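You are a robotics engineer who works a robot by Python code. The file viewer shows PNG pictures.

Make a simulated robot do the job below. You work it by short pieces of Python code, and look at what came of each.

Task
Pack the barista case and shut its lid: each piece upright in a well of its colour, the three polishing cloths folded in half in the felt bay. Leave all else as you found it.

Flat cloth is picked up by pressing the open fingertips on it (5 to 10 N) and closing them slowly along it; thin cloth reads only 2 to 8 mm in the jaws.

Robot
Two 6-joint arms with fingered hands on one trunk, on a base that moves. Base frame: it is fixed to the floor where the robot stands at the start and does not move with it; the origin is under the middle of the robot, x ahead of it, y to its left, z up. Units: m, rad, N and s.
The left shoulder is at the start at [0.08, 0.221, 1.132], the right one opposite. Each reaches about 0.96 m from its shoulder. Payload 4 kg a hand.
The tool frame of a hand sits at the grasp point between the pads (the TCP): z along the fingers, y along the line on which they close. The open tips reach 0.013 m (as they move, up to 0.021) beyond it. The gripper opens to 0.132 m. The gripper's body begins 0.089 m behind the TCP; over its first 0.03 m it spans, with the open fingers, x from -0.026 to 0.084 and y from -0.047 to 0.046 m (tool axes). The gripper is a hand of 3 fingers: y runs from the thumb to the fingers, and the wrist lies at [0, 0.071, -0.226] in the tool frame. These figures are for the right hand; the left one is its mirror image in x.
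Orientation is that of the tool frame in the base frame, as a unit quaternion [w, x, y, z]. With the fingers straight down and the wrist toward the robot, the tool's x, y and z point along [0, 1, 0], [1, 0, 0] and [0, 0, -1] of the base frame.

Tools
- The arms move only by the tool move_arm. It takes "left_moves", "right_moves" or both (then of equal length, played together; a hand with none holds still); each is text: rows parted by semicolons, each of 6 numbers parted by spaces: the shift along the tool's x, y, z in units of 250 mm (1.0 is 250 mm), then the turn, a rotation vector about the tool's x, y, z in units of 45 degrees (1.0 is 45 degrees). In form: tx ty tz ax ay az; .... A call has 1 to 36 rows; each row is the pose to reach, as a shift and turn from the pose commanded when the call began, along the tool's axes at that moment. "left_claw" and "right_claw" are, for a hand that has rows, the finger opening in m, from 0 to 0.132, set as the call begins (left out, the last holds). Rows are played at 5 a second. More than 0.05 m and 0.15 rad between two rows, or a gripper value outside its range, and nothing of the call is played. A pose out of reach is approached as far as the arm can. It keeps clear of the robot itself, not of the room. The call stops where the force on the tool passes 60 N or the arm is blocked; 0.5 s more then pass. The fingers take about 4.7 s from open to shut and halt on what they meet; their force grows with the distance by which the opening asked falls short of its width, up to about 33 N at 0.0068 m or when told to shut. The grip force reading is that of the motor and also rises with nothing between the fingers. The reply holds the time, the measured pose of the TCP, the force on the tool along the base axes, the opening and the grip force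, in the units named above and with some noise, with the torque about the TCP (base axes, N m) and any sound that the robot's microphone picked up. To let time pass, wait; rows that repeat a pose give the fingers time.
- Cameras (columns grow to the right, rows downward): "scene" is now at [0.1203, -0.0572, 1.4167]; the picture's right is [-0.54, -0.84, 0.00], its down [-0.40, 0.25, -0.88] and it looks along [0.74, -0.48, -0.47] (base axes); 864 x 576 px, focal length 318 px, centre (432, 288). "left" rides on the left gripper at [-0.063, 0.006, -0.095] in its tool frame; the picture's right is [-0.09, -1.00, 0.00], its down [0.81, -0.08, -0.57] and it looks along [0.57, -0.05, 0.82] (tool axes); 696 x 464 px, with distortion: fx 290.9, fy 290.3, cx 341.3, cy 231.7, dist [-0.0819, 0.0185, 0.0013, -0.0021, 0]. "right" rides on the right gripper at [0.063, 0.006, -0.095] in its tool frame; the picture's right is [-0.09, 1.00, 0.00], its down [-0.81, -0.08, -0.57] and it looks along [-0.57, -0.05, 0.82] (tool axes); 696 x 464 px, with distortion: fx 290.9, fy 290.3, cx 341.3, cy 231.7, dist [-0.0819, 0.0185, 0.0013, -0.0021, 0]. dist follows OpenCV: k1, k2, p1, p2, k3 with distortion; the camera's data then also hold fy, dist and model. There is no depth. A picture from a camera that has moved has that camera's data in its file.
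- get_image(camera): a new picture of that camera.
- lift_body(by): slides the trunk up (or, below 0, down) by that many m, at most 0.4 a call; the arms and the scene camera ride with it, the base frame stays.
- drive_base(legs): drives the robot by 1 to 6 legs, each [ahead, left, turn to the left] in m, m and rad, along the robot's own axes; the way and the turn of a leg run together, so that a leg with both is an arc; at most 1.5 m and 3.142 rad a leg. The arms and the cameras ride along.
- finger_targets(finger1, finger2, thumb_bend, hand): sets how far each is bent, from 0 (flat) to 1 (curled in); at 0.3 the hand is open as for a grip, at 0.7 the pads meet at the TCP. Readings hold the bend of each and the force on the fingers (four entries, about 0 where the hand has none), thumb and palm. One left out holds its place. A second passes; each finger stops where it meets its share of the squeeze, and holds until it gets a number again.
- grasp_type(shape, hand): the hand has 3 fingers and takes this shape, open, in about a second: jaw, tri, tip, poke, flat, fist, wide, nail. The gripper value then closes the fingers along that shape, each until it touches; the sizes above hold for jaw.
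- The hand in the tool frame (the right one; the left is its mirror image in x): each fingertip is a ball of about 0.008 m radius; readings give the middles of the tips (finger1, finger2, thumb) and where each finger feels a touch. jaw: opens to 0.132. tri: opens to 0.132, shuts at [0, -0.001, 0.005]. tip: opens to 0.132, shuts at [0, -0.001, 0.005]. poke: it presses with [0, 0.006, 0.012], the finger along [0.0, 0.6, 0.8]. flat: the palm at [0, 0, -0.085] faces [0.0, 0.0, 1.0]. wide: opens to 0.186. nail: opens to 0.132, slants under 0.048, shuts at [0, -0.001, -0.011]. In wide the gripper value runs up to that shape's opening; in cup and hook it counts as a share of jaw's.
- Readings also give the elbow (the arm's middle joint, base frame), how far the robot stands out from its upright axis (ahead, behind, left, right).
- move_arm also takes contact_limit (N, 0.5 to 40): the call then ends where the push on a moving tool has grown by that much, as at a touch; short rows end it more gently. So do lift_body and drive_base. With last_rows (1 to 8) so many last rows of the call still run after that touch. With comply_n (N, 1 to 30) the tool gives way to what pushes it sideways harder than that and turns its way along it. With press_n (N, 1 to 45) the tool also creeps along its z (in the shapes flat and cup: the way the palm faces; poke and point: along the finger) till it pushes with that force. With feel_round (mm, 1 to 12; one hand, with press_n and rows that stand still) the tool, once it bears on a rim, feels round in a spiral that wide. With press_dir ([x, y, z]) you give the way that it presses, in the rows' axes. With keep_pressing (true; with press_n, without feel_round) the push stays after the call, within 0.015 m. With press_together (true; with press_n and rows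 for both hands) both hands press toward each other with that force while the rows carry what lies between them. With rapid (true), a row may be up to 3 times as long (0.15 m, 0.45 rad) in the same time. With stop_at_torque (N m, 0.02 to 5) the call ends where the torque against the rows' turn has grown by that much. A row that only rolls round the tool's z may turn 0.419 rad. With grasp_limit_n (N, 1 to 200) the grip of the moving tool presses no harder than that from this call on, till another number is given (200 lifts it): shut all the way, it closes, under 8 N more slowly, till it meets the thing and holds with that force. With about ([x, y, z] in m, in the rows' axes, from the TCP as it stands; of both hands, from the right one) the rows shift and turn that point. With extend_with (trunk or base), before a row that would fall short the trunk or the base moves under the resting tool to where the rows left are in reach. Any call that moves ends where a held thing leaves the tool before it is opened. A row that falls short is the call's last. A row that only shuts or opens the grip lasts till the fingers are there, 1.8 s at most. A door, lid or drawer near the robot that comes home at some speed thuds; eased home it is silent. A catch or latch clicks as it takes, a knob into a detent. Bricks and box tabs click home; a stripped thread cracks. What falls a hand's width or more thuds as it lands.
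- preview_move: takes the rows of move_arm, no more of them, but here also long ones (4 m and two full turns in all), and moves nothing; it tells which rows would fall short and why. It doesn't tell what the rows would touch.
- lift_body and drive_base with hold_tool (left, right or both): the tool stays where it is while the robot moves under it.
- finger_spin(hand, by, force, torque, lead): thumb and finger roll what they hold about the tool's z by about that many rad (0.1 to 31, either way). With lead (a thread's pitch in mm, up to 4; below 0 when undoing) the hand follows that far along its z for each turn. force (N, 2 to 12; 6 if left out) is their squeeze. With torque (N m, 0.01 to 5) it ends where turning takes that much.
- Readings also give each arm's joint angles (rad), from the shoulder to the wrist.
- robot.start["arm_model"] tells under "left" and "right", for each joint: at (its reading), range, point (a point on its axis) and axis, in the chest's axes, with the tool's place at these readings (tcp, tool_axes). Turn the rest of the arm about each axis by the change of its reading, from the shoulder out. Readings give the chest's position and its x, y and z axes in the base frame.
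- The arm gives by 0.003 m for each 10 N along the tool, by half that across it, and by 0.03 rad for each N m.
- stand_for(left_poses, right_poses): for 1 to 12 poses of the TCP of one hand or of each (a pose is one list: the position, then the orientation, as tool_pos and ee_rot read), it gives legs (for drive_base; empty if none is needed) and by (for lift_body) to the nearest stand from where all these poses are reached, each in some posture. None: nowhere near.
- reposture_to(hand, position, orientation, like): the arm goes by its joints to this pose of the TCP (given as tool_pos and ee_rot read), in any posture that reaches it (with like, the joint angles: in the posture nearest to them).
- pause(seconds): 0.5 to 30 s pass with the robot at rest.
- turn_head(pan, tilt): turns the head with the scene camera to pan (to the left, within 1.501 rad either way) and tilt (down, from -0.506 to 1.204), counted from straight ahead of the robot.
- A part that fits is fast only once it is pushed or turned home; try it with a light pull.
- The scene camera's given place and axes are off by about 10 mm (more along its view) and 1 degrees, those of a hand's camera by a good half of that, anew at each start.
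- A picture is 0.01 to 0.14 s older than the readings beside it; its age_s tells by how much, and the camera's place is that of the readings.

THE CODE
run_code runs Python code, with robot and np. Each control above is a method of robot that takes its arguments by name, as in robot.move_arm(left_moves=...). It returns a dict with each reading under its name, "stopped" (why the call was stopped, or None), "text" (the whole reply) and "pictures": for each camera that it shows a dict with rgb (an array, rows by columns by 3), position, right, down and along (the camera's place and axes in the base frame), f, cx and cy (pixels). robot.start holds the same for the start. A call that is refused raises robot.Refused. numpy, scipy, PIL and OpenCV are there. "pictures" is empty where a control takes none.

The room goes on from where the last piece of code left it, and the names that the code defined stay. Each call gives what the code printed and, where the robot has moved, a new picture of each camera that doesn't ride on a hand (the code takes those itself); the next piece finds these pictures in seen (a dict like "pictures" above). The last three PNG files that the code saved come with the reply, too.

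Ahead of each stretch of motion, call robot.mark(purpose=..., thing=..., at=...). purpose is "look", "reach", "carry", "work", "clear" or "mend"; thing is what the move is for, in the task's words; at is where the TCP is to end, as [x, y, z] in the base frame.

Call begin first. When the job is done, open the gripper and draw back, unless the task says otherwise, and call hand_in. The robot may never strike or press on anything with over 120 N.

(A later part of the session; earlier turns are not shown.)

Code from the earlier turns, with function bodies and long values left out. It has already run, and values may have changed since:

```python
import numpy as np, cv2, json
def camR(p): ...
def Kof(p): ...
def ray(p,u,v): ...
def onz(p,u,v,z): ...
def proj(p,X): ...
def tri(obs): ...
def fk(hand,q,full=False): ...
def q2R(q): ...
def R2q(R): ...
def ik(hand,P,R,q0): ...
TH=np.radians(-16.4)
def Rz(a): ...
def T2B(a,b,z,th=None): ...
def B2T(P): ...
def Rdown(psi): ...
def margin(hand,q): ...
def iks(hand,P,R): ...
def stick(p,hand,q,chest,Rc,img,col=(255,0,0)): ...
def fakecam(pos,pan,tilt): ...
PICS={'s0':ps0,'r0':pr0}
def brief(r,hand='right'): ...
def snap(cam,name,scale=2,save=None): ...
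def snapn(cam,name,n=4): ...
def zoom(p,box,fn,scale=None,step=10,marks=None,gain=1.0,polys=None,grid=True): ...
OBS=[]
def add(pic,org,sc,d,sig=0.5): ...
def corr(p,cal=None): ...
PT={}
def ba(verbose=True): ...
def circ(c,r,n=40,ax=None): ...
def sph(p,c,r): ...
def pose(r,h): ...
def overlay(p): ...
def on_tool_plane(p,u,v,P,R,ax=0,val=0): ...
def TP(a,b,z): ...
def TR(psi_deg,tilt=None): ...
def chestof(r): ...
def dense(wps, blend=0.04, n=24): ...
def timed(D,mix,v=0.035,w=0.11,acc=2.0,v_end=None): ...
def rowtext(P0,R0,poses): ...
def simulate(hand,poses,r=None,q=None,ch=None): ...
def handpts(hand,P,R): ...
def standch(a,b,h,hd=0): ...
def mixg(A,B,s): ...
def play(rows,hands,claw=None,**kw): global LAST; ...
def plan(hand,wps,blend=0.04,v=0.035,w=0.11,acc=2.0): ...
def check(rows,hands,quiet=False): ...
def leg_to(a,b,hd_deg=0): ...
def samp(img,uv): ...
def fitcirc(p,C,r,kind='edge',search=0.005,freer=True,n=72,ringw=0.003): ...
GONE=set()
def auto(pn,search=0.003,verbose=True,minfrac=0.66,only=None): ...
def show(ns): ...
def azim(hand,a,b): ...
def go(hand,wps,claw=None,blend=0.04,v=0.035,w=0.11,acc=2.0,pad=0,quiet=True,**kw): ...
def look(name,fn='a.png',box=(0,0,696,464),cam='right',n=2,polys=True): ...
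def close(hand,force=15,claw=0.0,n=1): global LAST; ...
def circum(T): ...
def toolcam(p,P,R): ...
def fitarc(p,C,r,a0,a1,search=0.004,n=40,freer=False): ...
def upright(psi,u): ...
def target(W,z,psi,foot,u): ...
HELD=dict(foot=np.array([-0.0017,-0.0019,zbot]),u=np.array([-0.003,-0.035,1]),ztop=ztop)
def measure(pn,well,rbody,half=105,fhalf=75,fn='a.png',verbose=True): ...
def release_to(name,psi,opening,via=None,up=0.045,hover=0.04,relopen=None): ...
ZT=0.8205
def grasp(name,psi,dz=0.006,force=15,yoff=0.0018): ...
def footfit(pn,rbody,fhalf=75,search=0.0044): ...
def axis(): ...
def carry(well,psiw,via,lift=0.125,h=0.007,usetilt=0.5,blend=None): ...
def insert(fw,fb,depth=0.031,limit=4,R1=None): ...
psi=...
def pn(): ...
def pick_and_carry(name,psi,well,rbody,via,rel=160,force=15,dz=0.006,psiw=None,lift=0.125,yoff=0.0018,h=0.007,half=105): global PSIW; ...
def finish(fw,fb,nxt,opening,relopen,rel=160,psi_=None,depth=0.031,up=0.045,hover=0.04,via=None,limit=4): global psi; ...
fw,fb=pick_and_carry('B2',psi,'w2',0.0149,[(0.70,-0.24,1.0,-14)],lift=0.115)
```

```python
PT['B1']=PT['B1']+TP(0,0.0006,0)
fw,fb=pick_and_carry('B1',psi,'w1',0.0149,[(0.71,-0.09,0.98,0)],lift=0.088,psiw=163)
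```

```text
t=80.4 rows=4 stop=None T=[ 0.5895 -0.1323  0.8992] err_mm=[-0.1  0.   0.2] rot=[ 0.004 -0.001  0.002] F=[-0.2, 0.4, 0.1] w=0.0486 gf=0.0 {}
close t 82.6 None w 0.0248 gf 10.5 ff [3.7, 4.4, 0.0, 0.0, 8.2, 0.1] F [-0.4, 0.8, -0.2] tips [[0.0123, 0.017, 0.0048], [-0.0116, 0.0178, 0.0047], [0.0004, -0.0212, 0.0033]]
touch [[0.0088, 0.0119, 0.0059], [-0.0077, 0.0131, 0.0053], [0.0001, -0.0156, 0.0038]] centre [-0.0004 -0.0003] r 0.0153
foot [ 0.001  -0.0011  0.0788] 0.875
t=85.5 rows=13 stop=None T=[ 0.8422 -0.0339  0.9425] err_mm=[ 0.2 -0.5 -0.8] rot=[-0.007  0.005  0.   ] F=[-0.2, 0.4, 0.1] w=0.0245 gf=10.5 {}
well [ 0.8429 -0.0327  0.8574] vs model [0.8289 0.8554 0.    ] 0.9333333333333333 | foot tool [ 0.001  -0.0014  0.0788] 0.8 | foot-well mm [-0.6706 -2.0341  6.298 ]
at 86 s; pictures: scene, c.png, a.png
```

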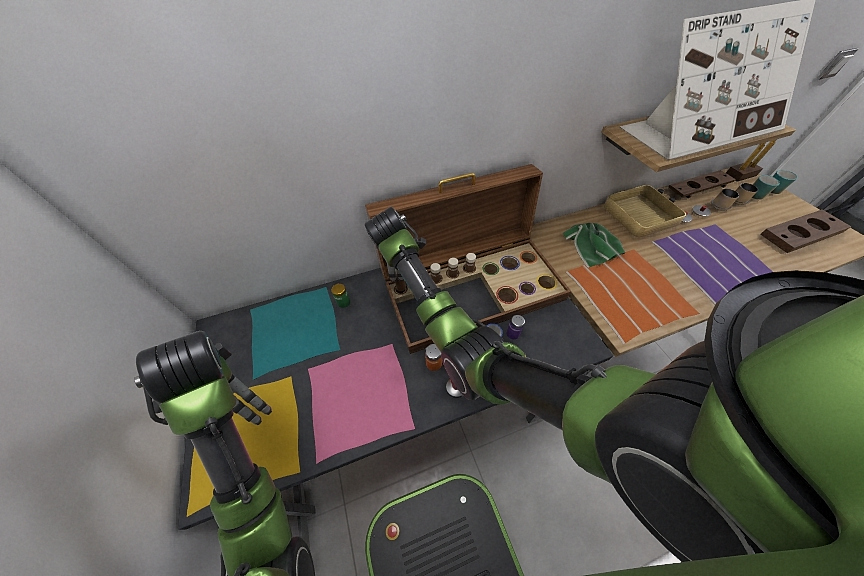

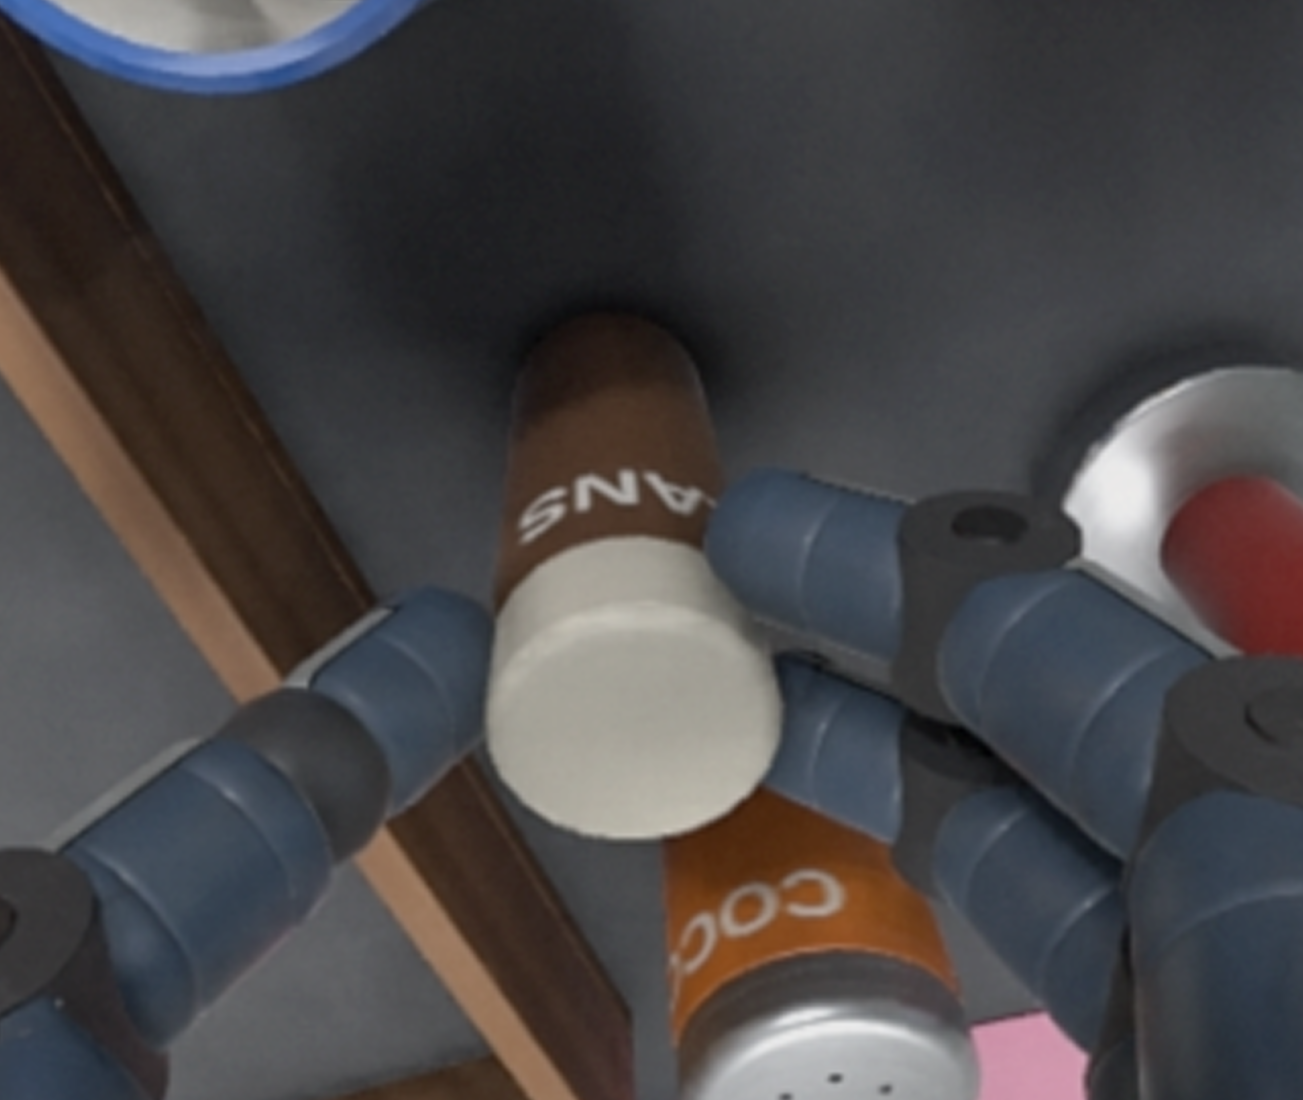

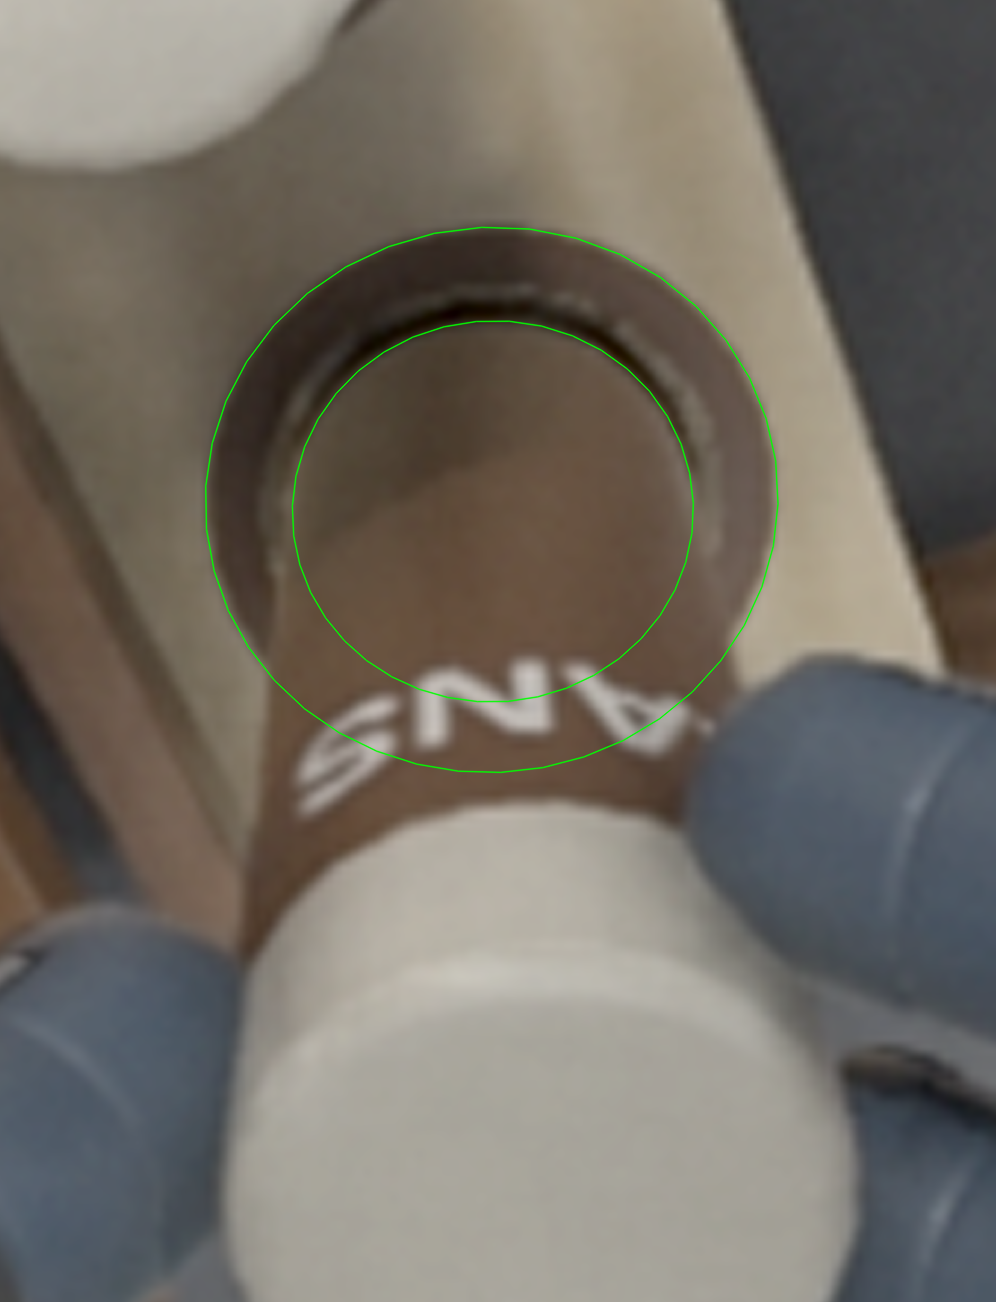

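```python
k=finish(fw,fb,'orange',0.064,0.044,rel=158,depth=0.030,hover=0.042)
for kk in (k,):
    f=fitcirc(corr(PICS[kk]),PT['orange'],0.0205,'edge',0.003); print(f, B2T(f['C']-PT['orange']))
show(['orange','purple','blue','yellow','red','worange'])
```

```text
insert t 87.7 None | depth 0.0291 xy err [ 0.  -0.1] F [-0.4, -0.3, 3.2] [[0.0078, 0.0114, 0.0049], [-0.0075, 0.0121, 0.0046], [-0.0003, -0.0153, 0.0038]]
psi 169.84085108522606
open 88.9 0.0445 [0.0, 0.0, 0.1, 0.1, 0.1, 0.0]
t=91.5 rows=10 stop=None T=[ 0.5925 -0.0528  0.9392] err_mm=[0.2 0.6 0.4] rot=[ 0.     0.    -0.006] F=[0.4, 0.5, 0.7] w=0.0636 gf=0.0 {}
r32 
{'C': array([ 0.5518, -0.2156,  0.8968]), 'r': np.float64(0.02087364212067139), 'uv': array([357.4528, 187.2355]), 'frac': np.float64(0.625), 'rms': 0.21492227376258058} [0.0001 0.0019 0.    ]
orange [ 0.5901 -0.053   0.8968]; purple [ 0.5941 -0.2994  0.8981]; blue [ 0.5901 -0.2226  0.892 ]; yellow [ 0.5027 -0.2442  0.8919]; red [ 0.5022 -0.0827  0.9044]; worange [ 0.8187 -0.4709  0.8574]
at 91 s; pictures: scene, b.png, a.png
```

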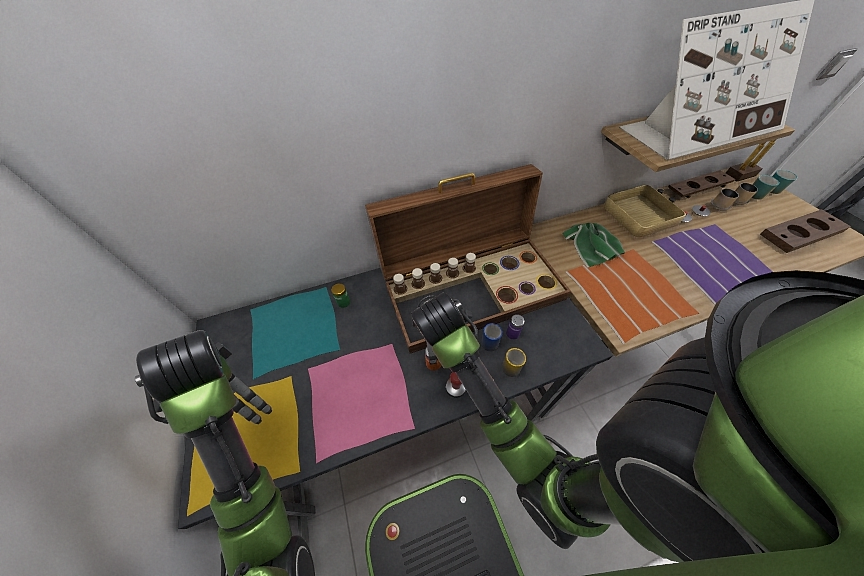

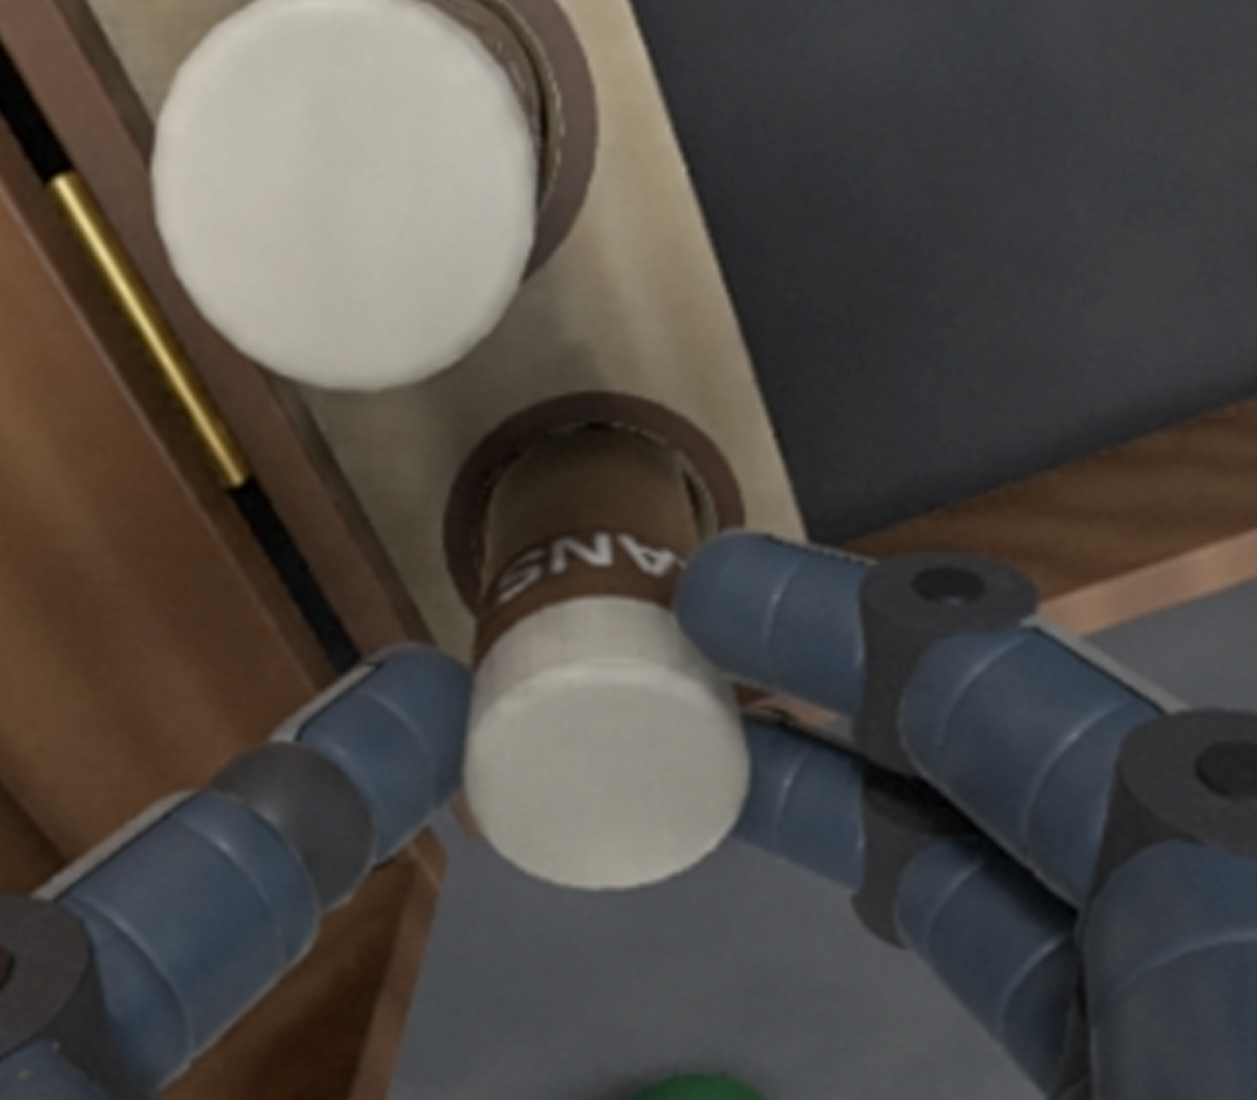

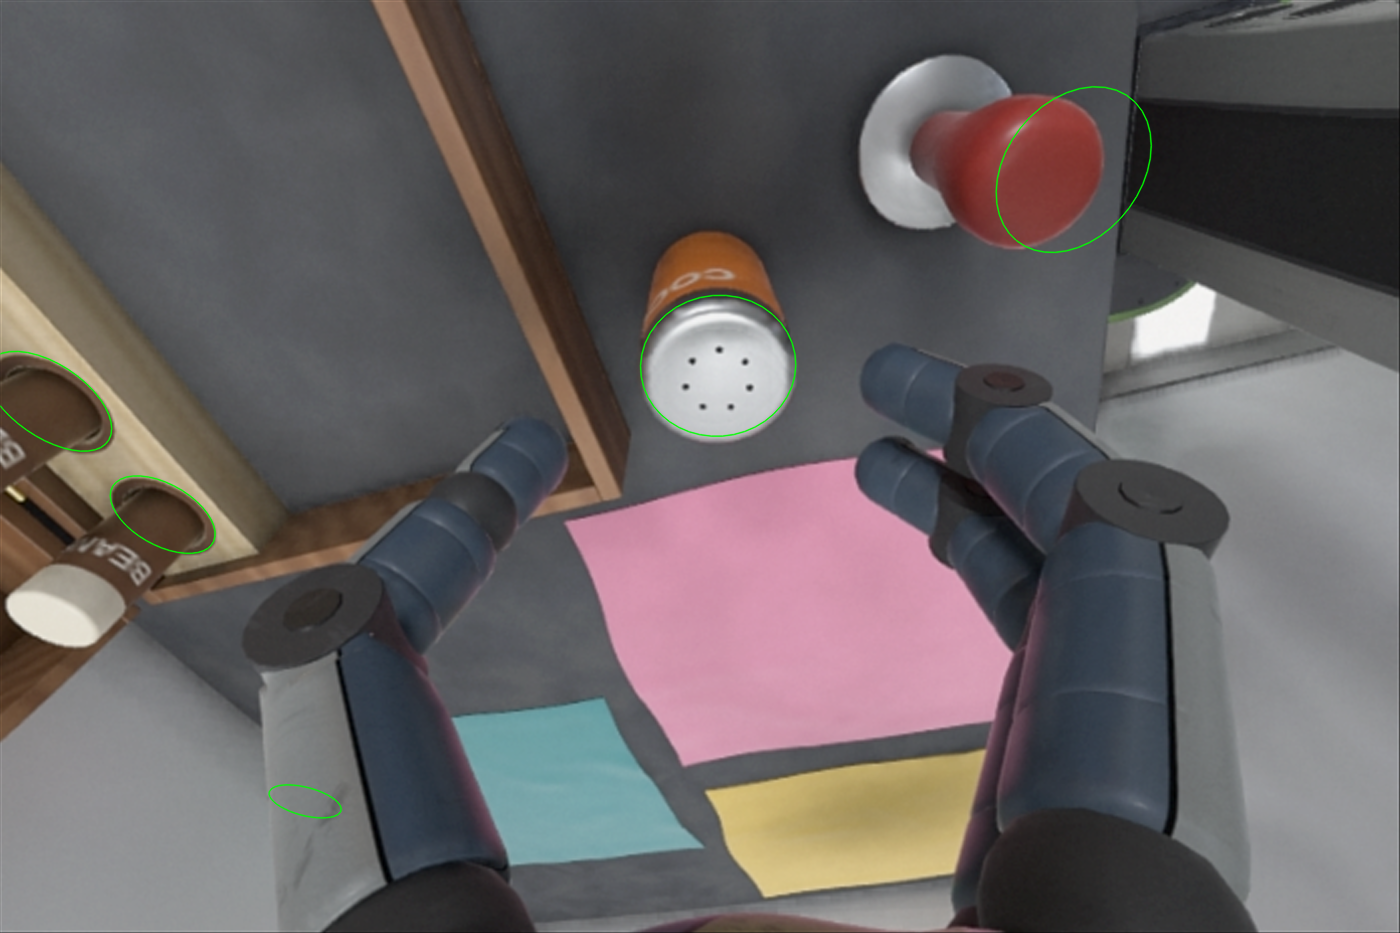

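```python
SC=1400/696
X,e=tri([(corr(PICS['r28']),795.5/SC,561/SC),(corr(PICS['r32']),717.5/SC,379.5/SC),(corr(PICS['r24']),1222/SC,716/SC)]); print(B2T(X),e)
fbo=fitarc(corr(PICS['r32']),[*X[:2],ZT],0.0218,np.degrees(TH)-100-55,np.degrees(TH)-100+55,search=0.003); print('foot',B2T(fbo['C']),fbo['frac'])
assert np.linalg.norm(X[:2]-PT['orange'][:2])<0.004
PT['orange']=np.r_[X[:2],0.8975]
fw,fb=pick_and_carry('orange',psi,'worange',0.0218,[(0.71,-0.25,0.985,20),(0.77,-0.41,0.96,5)],lift=0.11,dz=0.013,force=16,yoff=0.001,rel=162,half=95)
```

```text
[ 0.5905 -0.0505  0.8977] [0.0004, 0.0003, 0.0006]
foot [ 0.5912 -0.0506  0.8205] 1.0
t=92.9 rows=5 stop=None T=[ 0.5914 -0.0508  0.8848] err_mm=[-0.1 -0.1  0.3] rot=[0.008 0.    0.003] F=[-0.3, 0.6, 1.5] w=0.0636 gf=0.0 {}
close t 94.9 None w 0.0384 gf 16.0 ff [7.4, 7.2, 0.0, 0.0, 14.6, 0.0] F [-0.2, 0.7, 1.0] tips [[0.0115, 0.0251, 0.0054], [-0.0126, 0.0263, 0.0055], [0.0003, -0.0275, 0.0022]]
touch [[0.0091, 0.02, 0.0051], [-0.0105, 0.0208, 0.0048], [-0.0002, -0.0207, 0.0038]] centre [-0.0015  0.001 ] r 0.0217
foot [-0.0003 -0.0006  0.064 ] 0.9
t=100.0 rows=20 stop=None T=[ 0.8189 -0.4713  0.9297] err_mm=[0.5 0.2 1.2] rot=[-0.004 -0.001 -0.001] F=[-0.3, 0.4, -0.2] w=0.0377 gf=15.9 {}
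well [ 0.8181 -0.4704  0.8574] vs model [-0.5475  0.4595  0.    ] 0.9333333333333333 | foot tool [ 0.     -0.0009  0.064 ] 0.875 | foot-well mm [ 1.179  -0.967   8.2504]
at 100 s; pictures: scene, c.png, a.png
```

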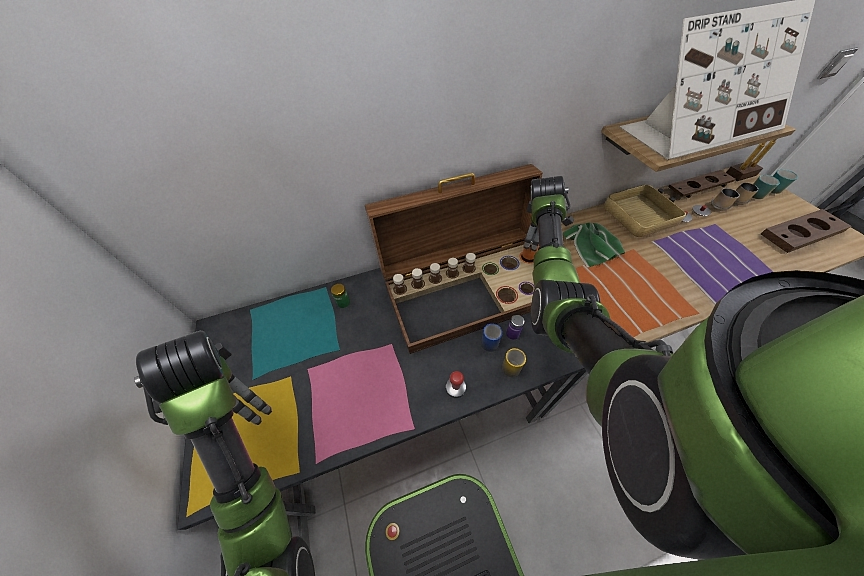

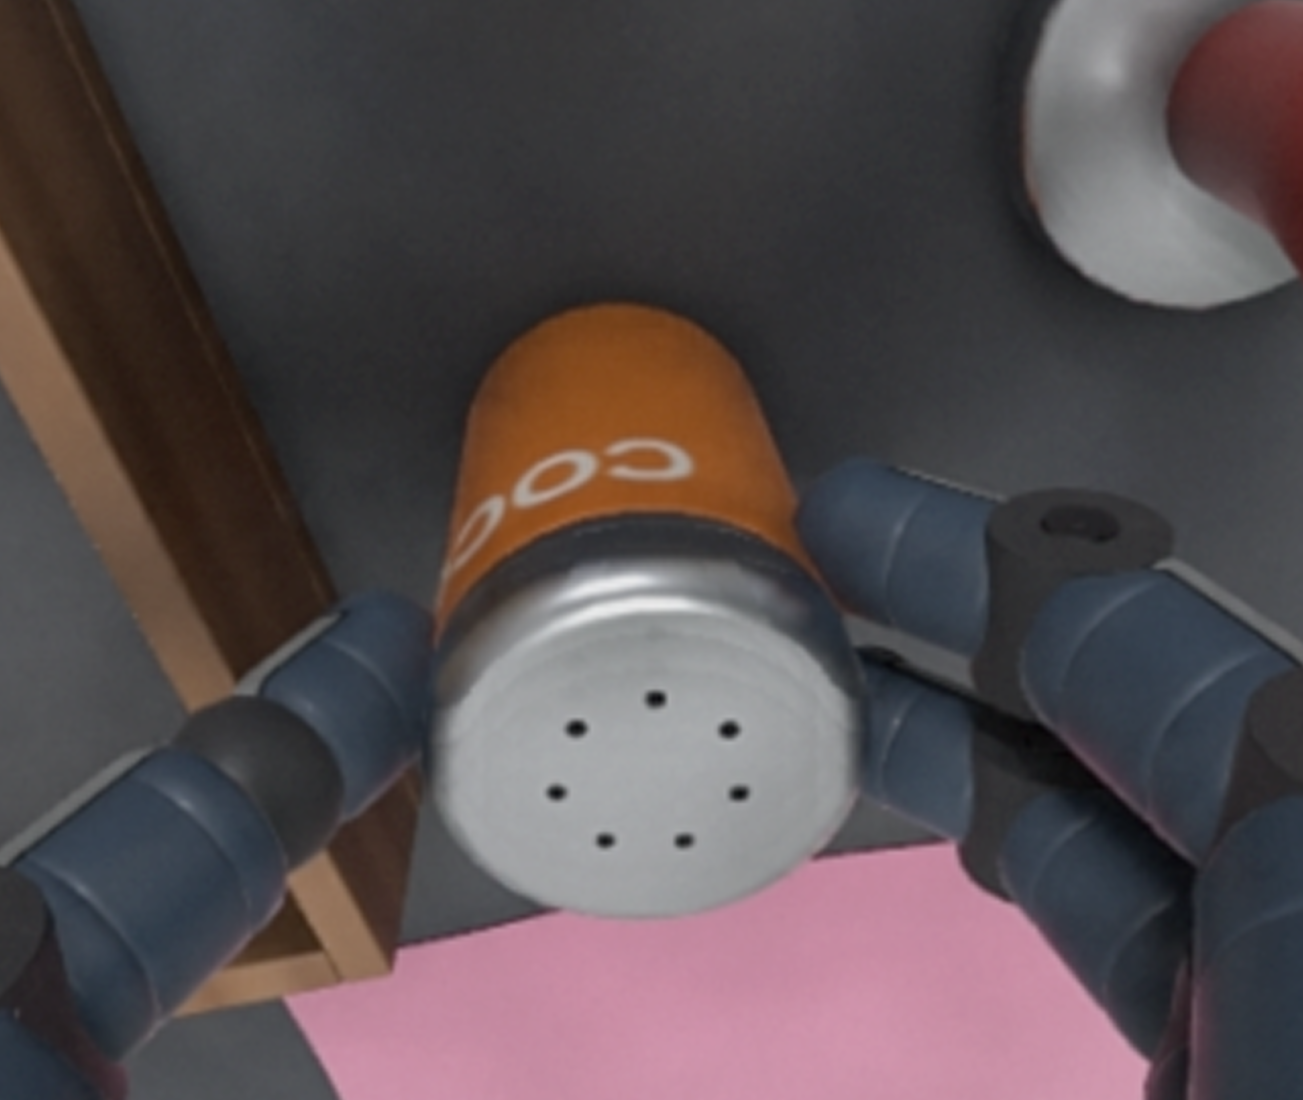

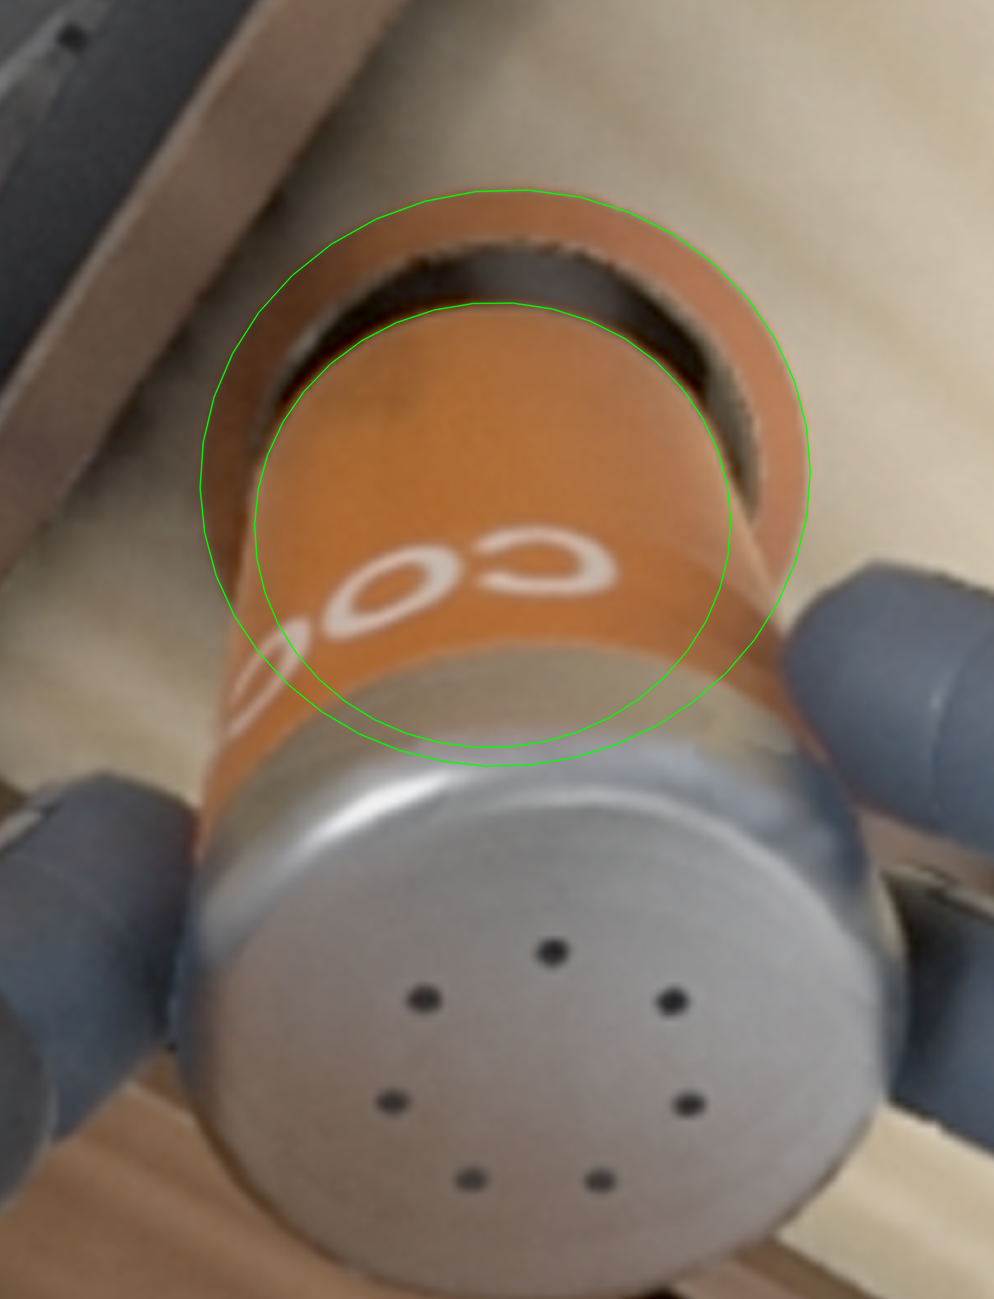

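```python
k=finish(fw,fb,'blue',0.07,0.058,rel=162,depth=0.030,hover=0.042,up=0.052)
f=fitcirc(corr(PICS[k]),PT['blue'],0.025,'edge',0.002); print(f, B2T(f['C']-PT['blue']))
```

```text
insert t 102.3 None | depth 0.0289 xy err [0.4 0.4] F [-0.7, -1.1, 1.7] [[0.0088, 0.0201, 0.0053], [-0.0104, 0.021, 0.0052], [0.0002, -0.0211, 0.0028]]
psi 148.405546779116
open 103.5 0.0571 [0.0, 0.0, 0.0, 0.0, 0.0, 0.0]
t=107.1 rows=12 stop=None T=[ 0.592  -0.2241  0.935 ] err_mm=[ 0.  -0.3  1. ] rot=[ 0.003  0.002 -0.001] F=[-0.8, 0.7, 1.6] w=0.0687 gf=0.0 {}
r36 wgreen[-0.0, 0.3]r27.4 wred[0.3, 0.8]r33.3 blue[0.6, 0.7]r25.1
{'C': array([ 0.504 , -0.3797,  0.892 ]), 'r': np.float64(0.02510181096046171), 'uv': array([356.9272, 186.2079]), 'frac': np.float64(0.9722222222222222), 'rms': 0.1883987857738606} [0.0006 0.0007 0.    ]
at 107 s; pictures: scene, b.png, a.png
```

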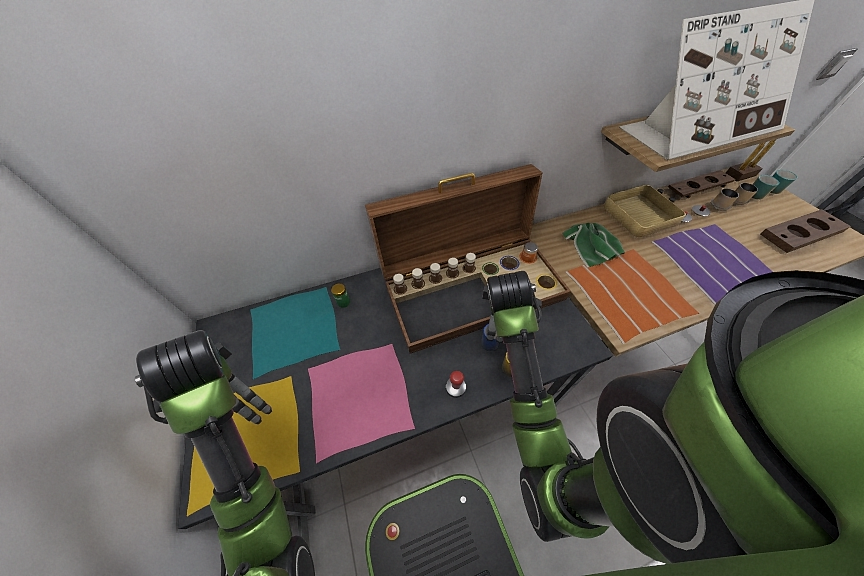

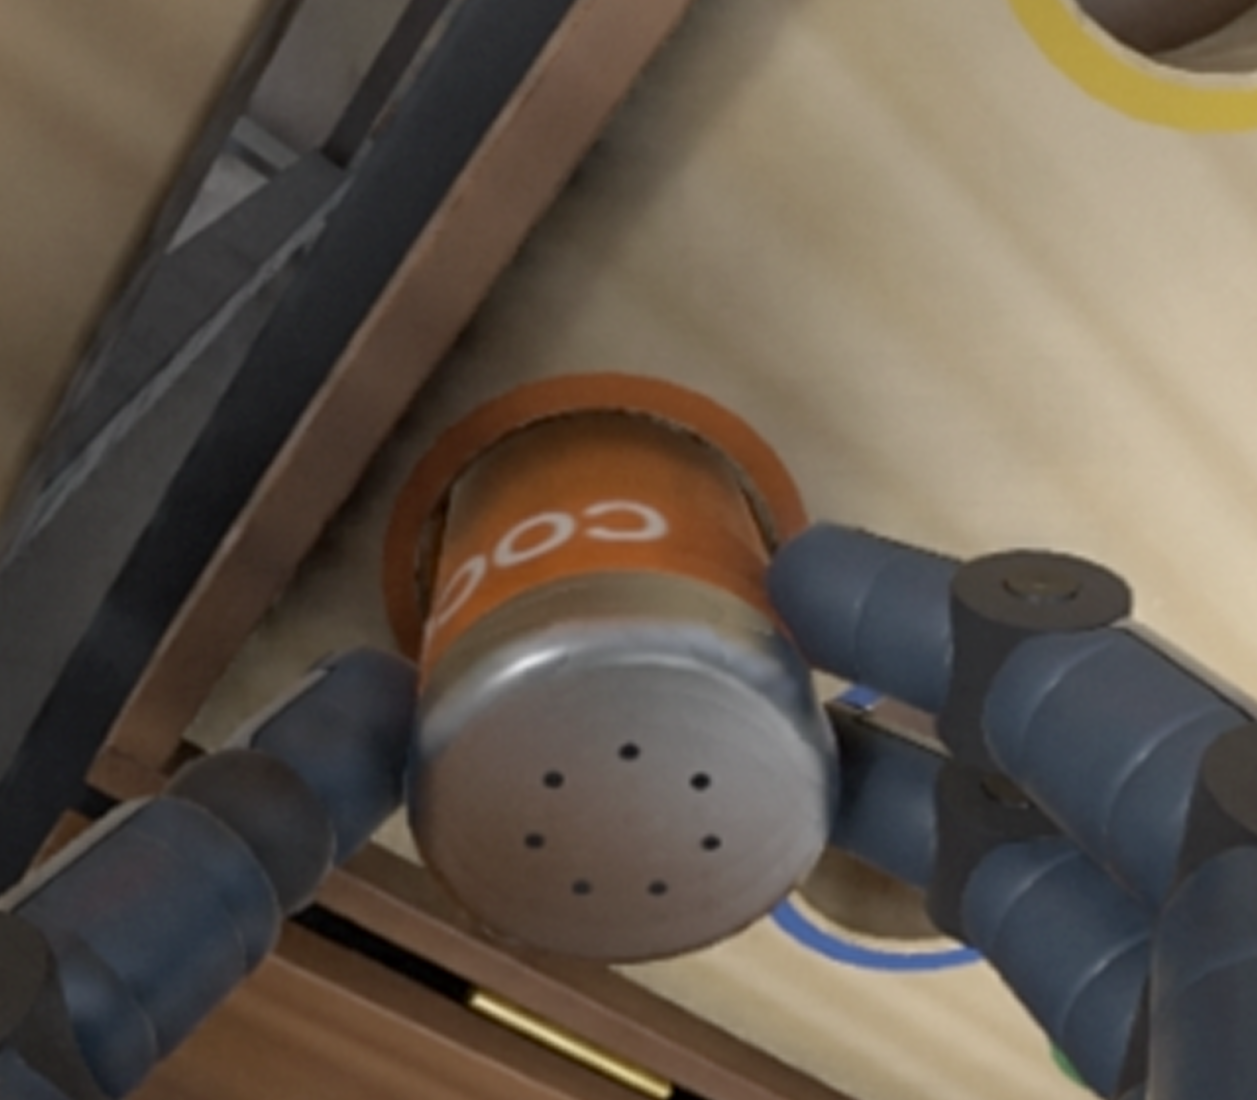

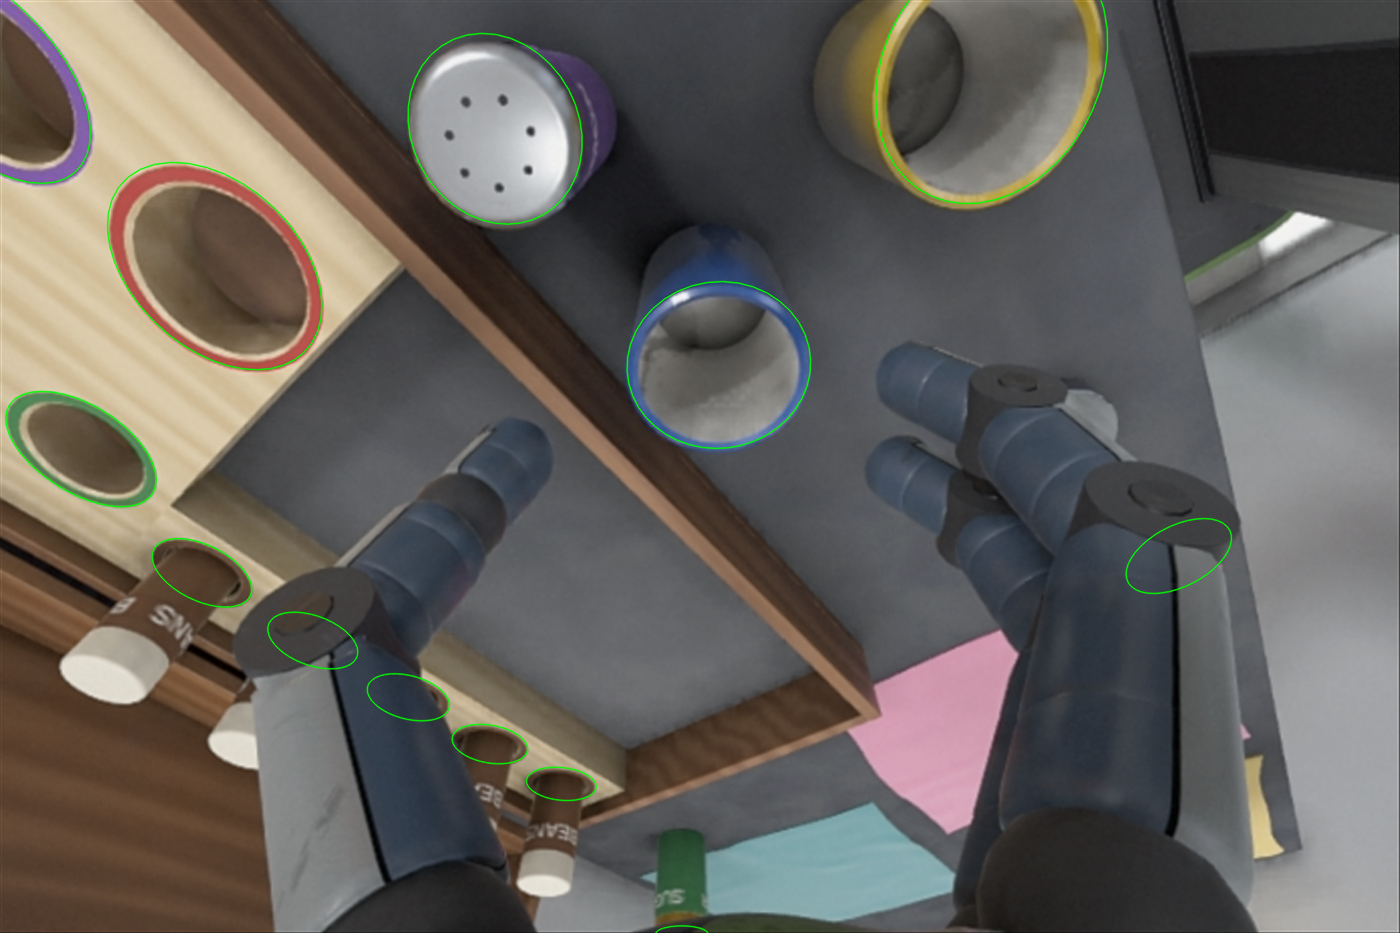

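```python
PT['blue']=f['C']
def footradius(k,name,r0,half=65):
    pc=corr(PICS[k]); C=np.r_[PT[name][:2],ZT]; d=pc['position']-C; ang=np.degrees(np.arctan2(d[1],d[0]))
    f1=fitarc(pc,C,r0,ang-half,ang+half,search=0.002); print('foot arc: offset along view',round(1000*(f1['C']-C)[:2]@d[:2]/np.linalg.norm(d[:2]),2),'mm',B2T(f1['C']-C),f1['frac']); return f1
f1=footradius(k,'blue',0.0247)
zoom(corr(PICS[k]),(290,90,430,240),'b.png',polys=[f1['pl']],grid=False,gain=1.5)
off=(f1['C']-PT['blue'])[:2]
if np.linalg.norm(off)<0.0012:
    fw,fb=pick_and_carry('blue',psi,'wblue',0.0247,[(0.70,-0.31,0.975,6)],lift=0.105,dz=0.010,force=13,yoff=0.0008,rel=160,half=95)
```

```text
foot arc: offset along view -0.07 mm [ 0.0004 -0.0001  0.    ] 0.925
t=108.7 rows=5 stop=None T=[ 0.5916 -0.2232  0.8821] err_mm=[ 0.2 -0.8  0.1] rot=[-0.    -0.003 -0.001] F=[-0.7, 0.0, 1.2] w=0.0687 gf=0.0 {}
close t 110.5 None w 0.0428 gf 12.7 ff [5.7, 5.7, 0.1, 0.0, 11.4, 0.0] F [-0.6, -0.5, 1.3] tips [[0.0125, 0.0286, 0.0048], [-0.0123, 0.03, 0.0055], [-0.0002, -0.0299, 0.0035]]
touch [[0.0107, 0.0226, 0.0051], [-0.0105, 0.0242, 0.0053], [-0.0009, -0.024, 0.0031]] centre [-0.0016  0.0009] r 0.0249
foot [-0.0005  0.      0.0611] 0.825
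t=114.0 rows=14 stop=None T=[ 0.8185 -0.4016  0.9251] err_mm=[ 0.7  0.7 -0.5] rot=[-0.001  0.002  0.002] F=[-0.3, -0.5, 0.3] w=0.0428 gf=13.0 {}
well [ 0.8178 -0.4009  0.8576] vs model [-0.2255  0.5043  0.    ] 0.8666666666666667 | foot tool [-0.0006 -0.0001  0.0611] 0.8 | foot-well mm [0.9735 0.03   6.3859]
at 114 s; pictures: scene, b.png, c.png, a.png
```

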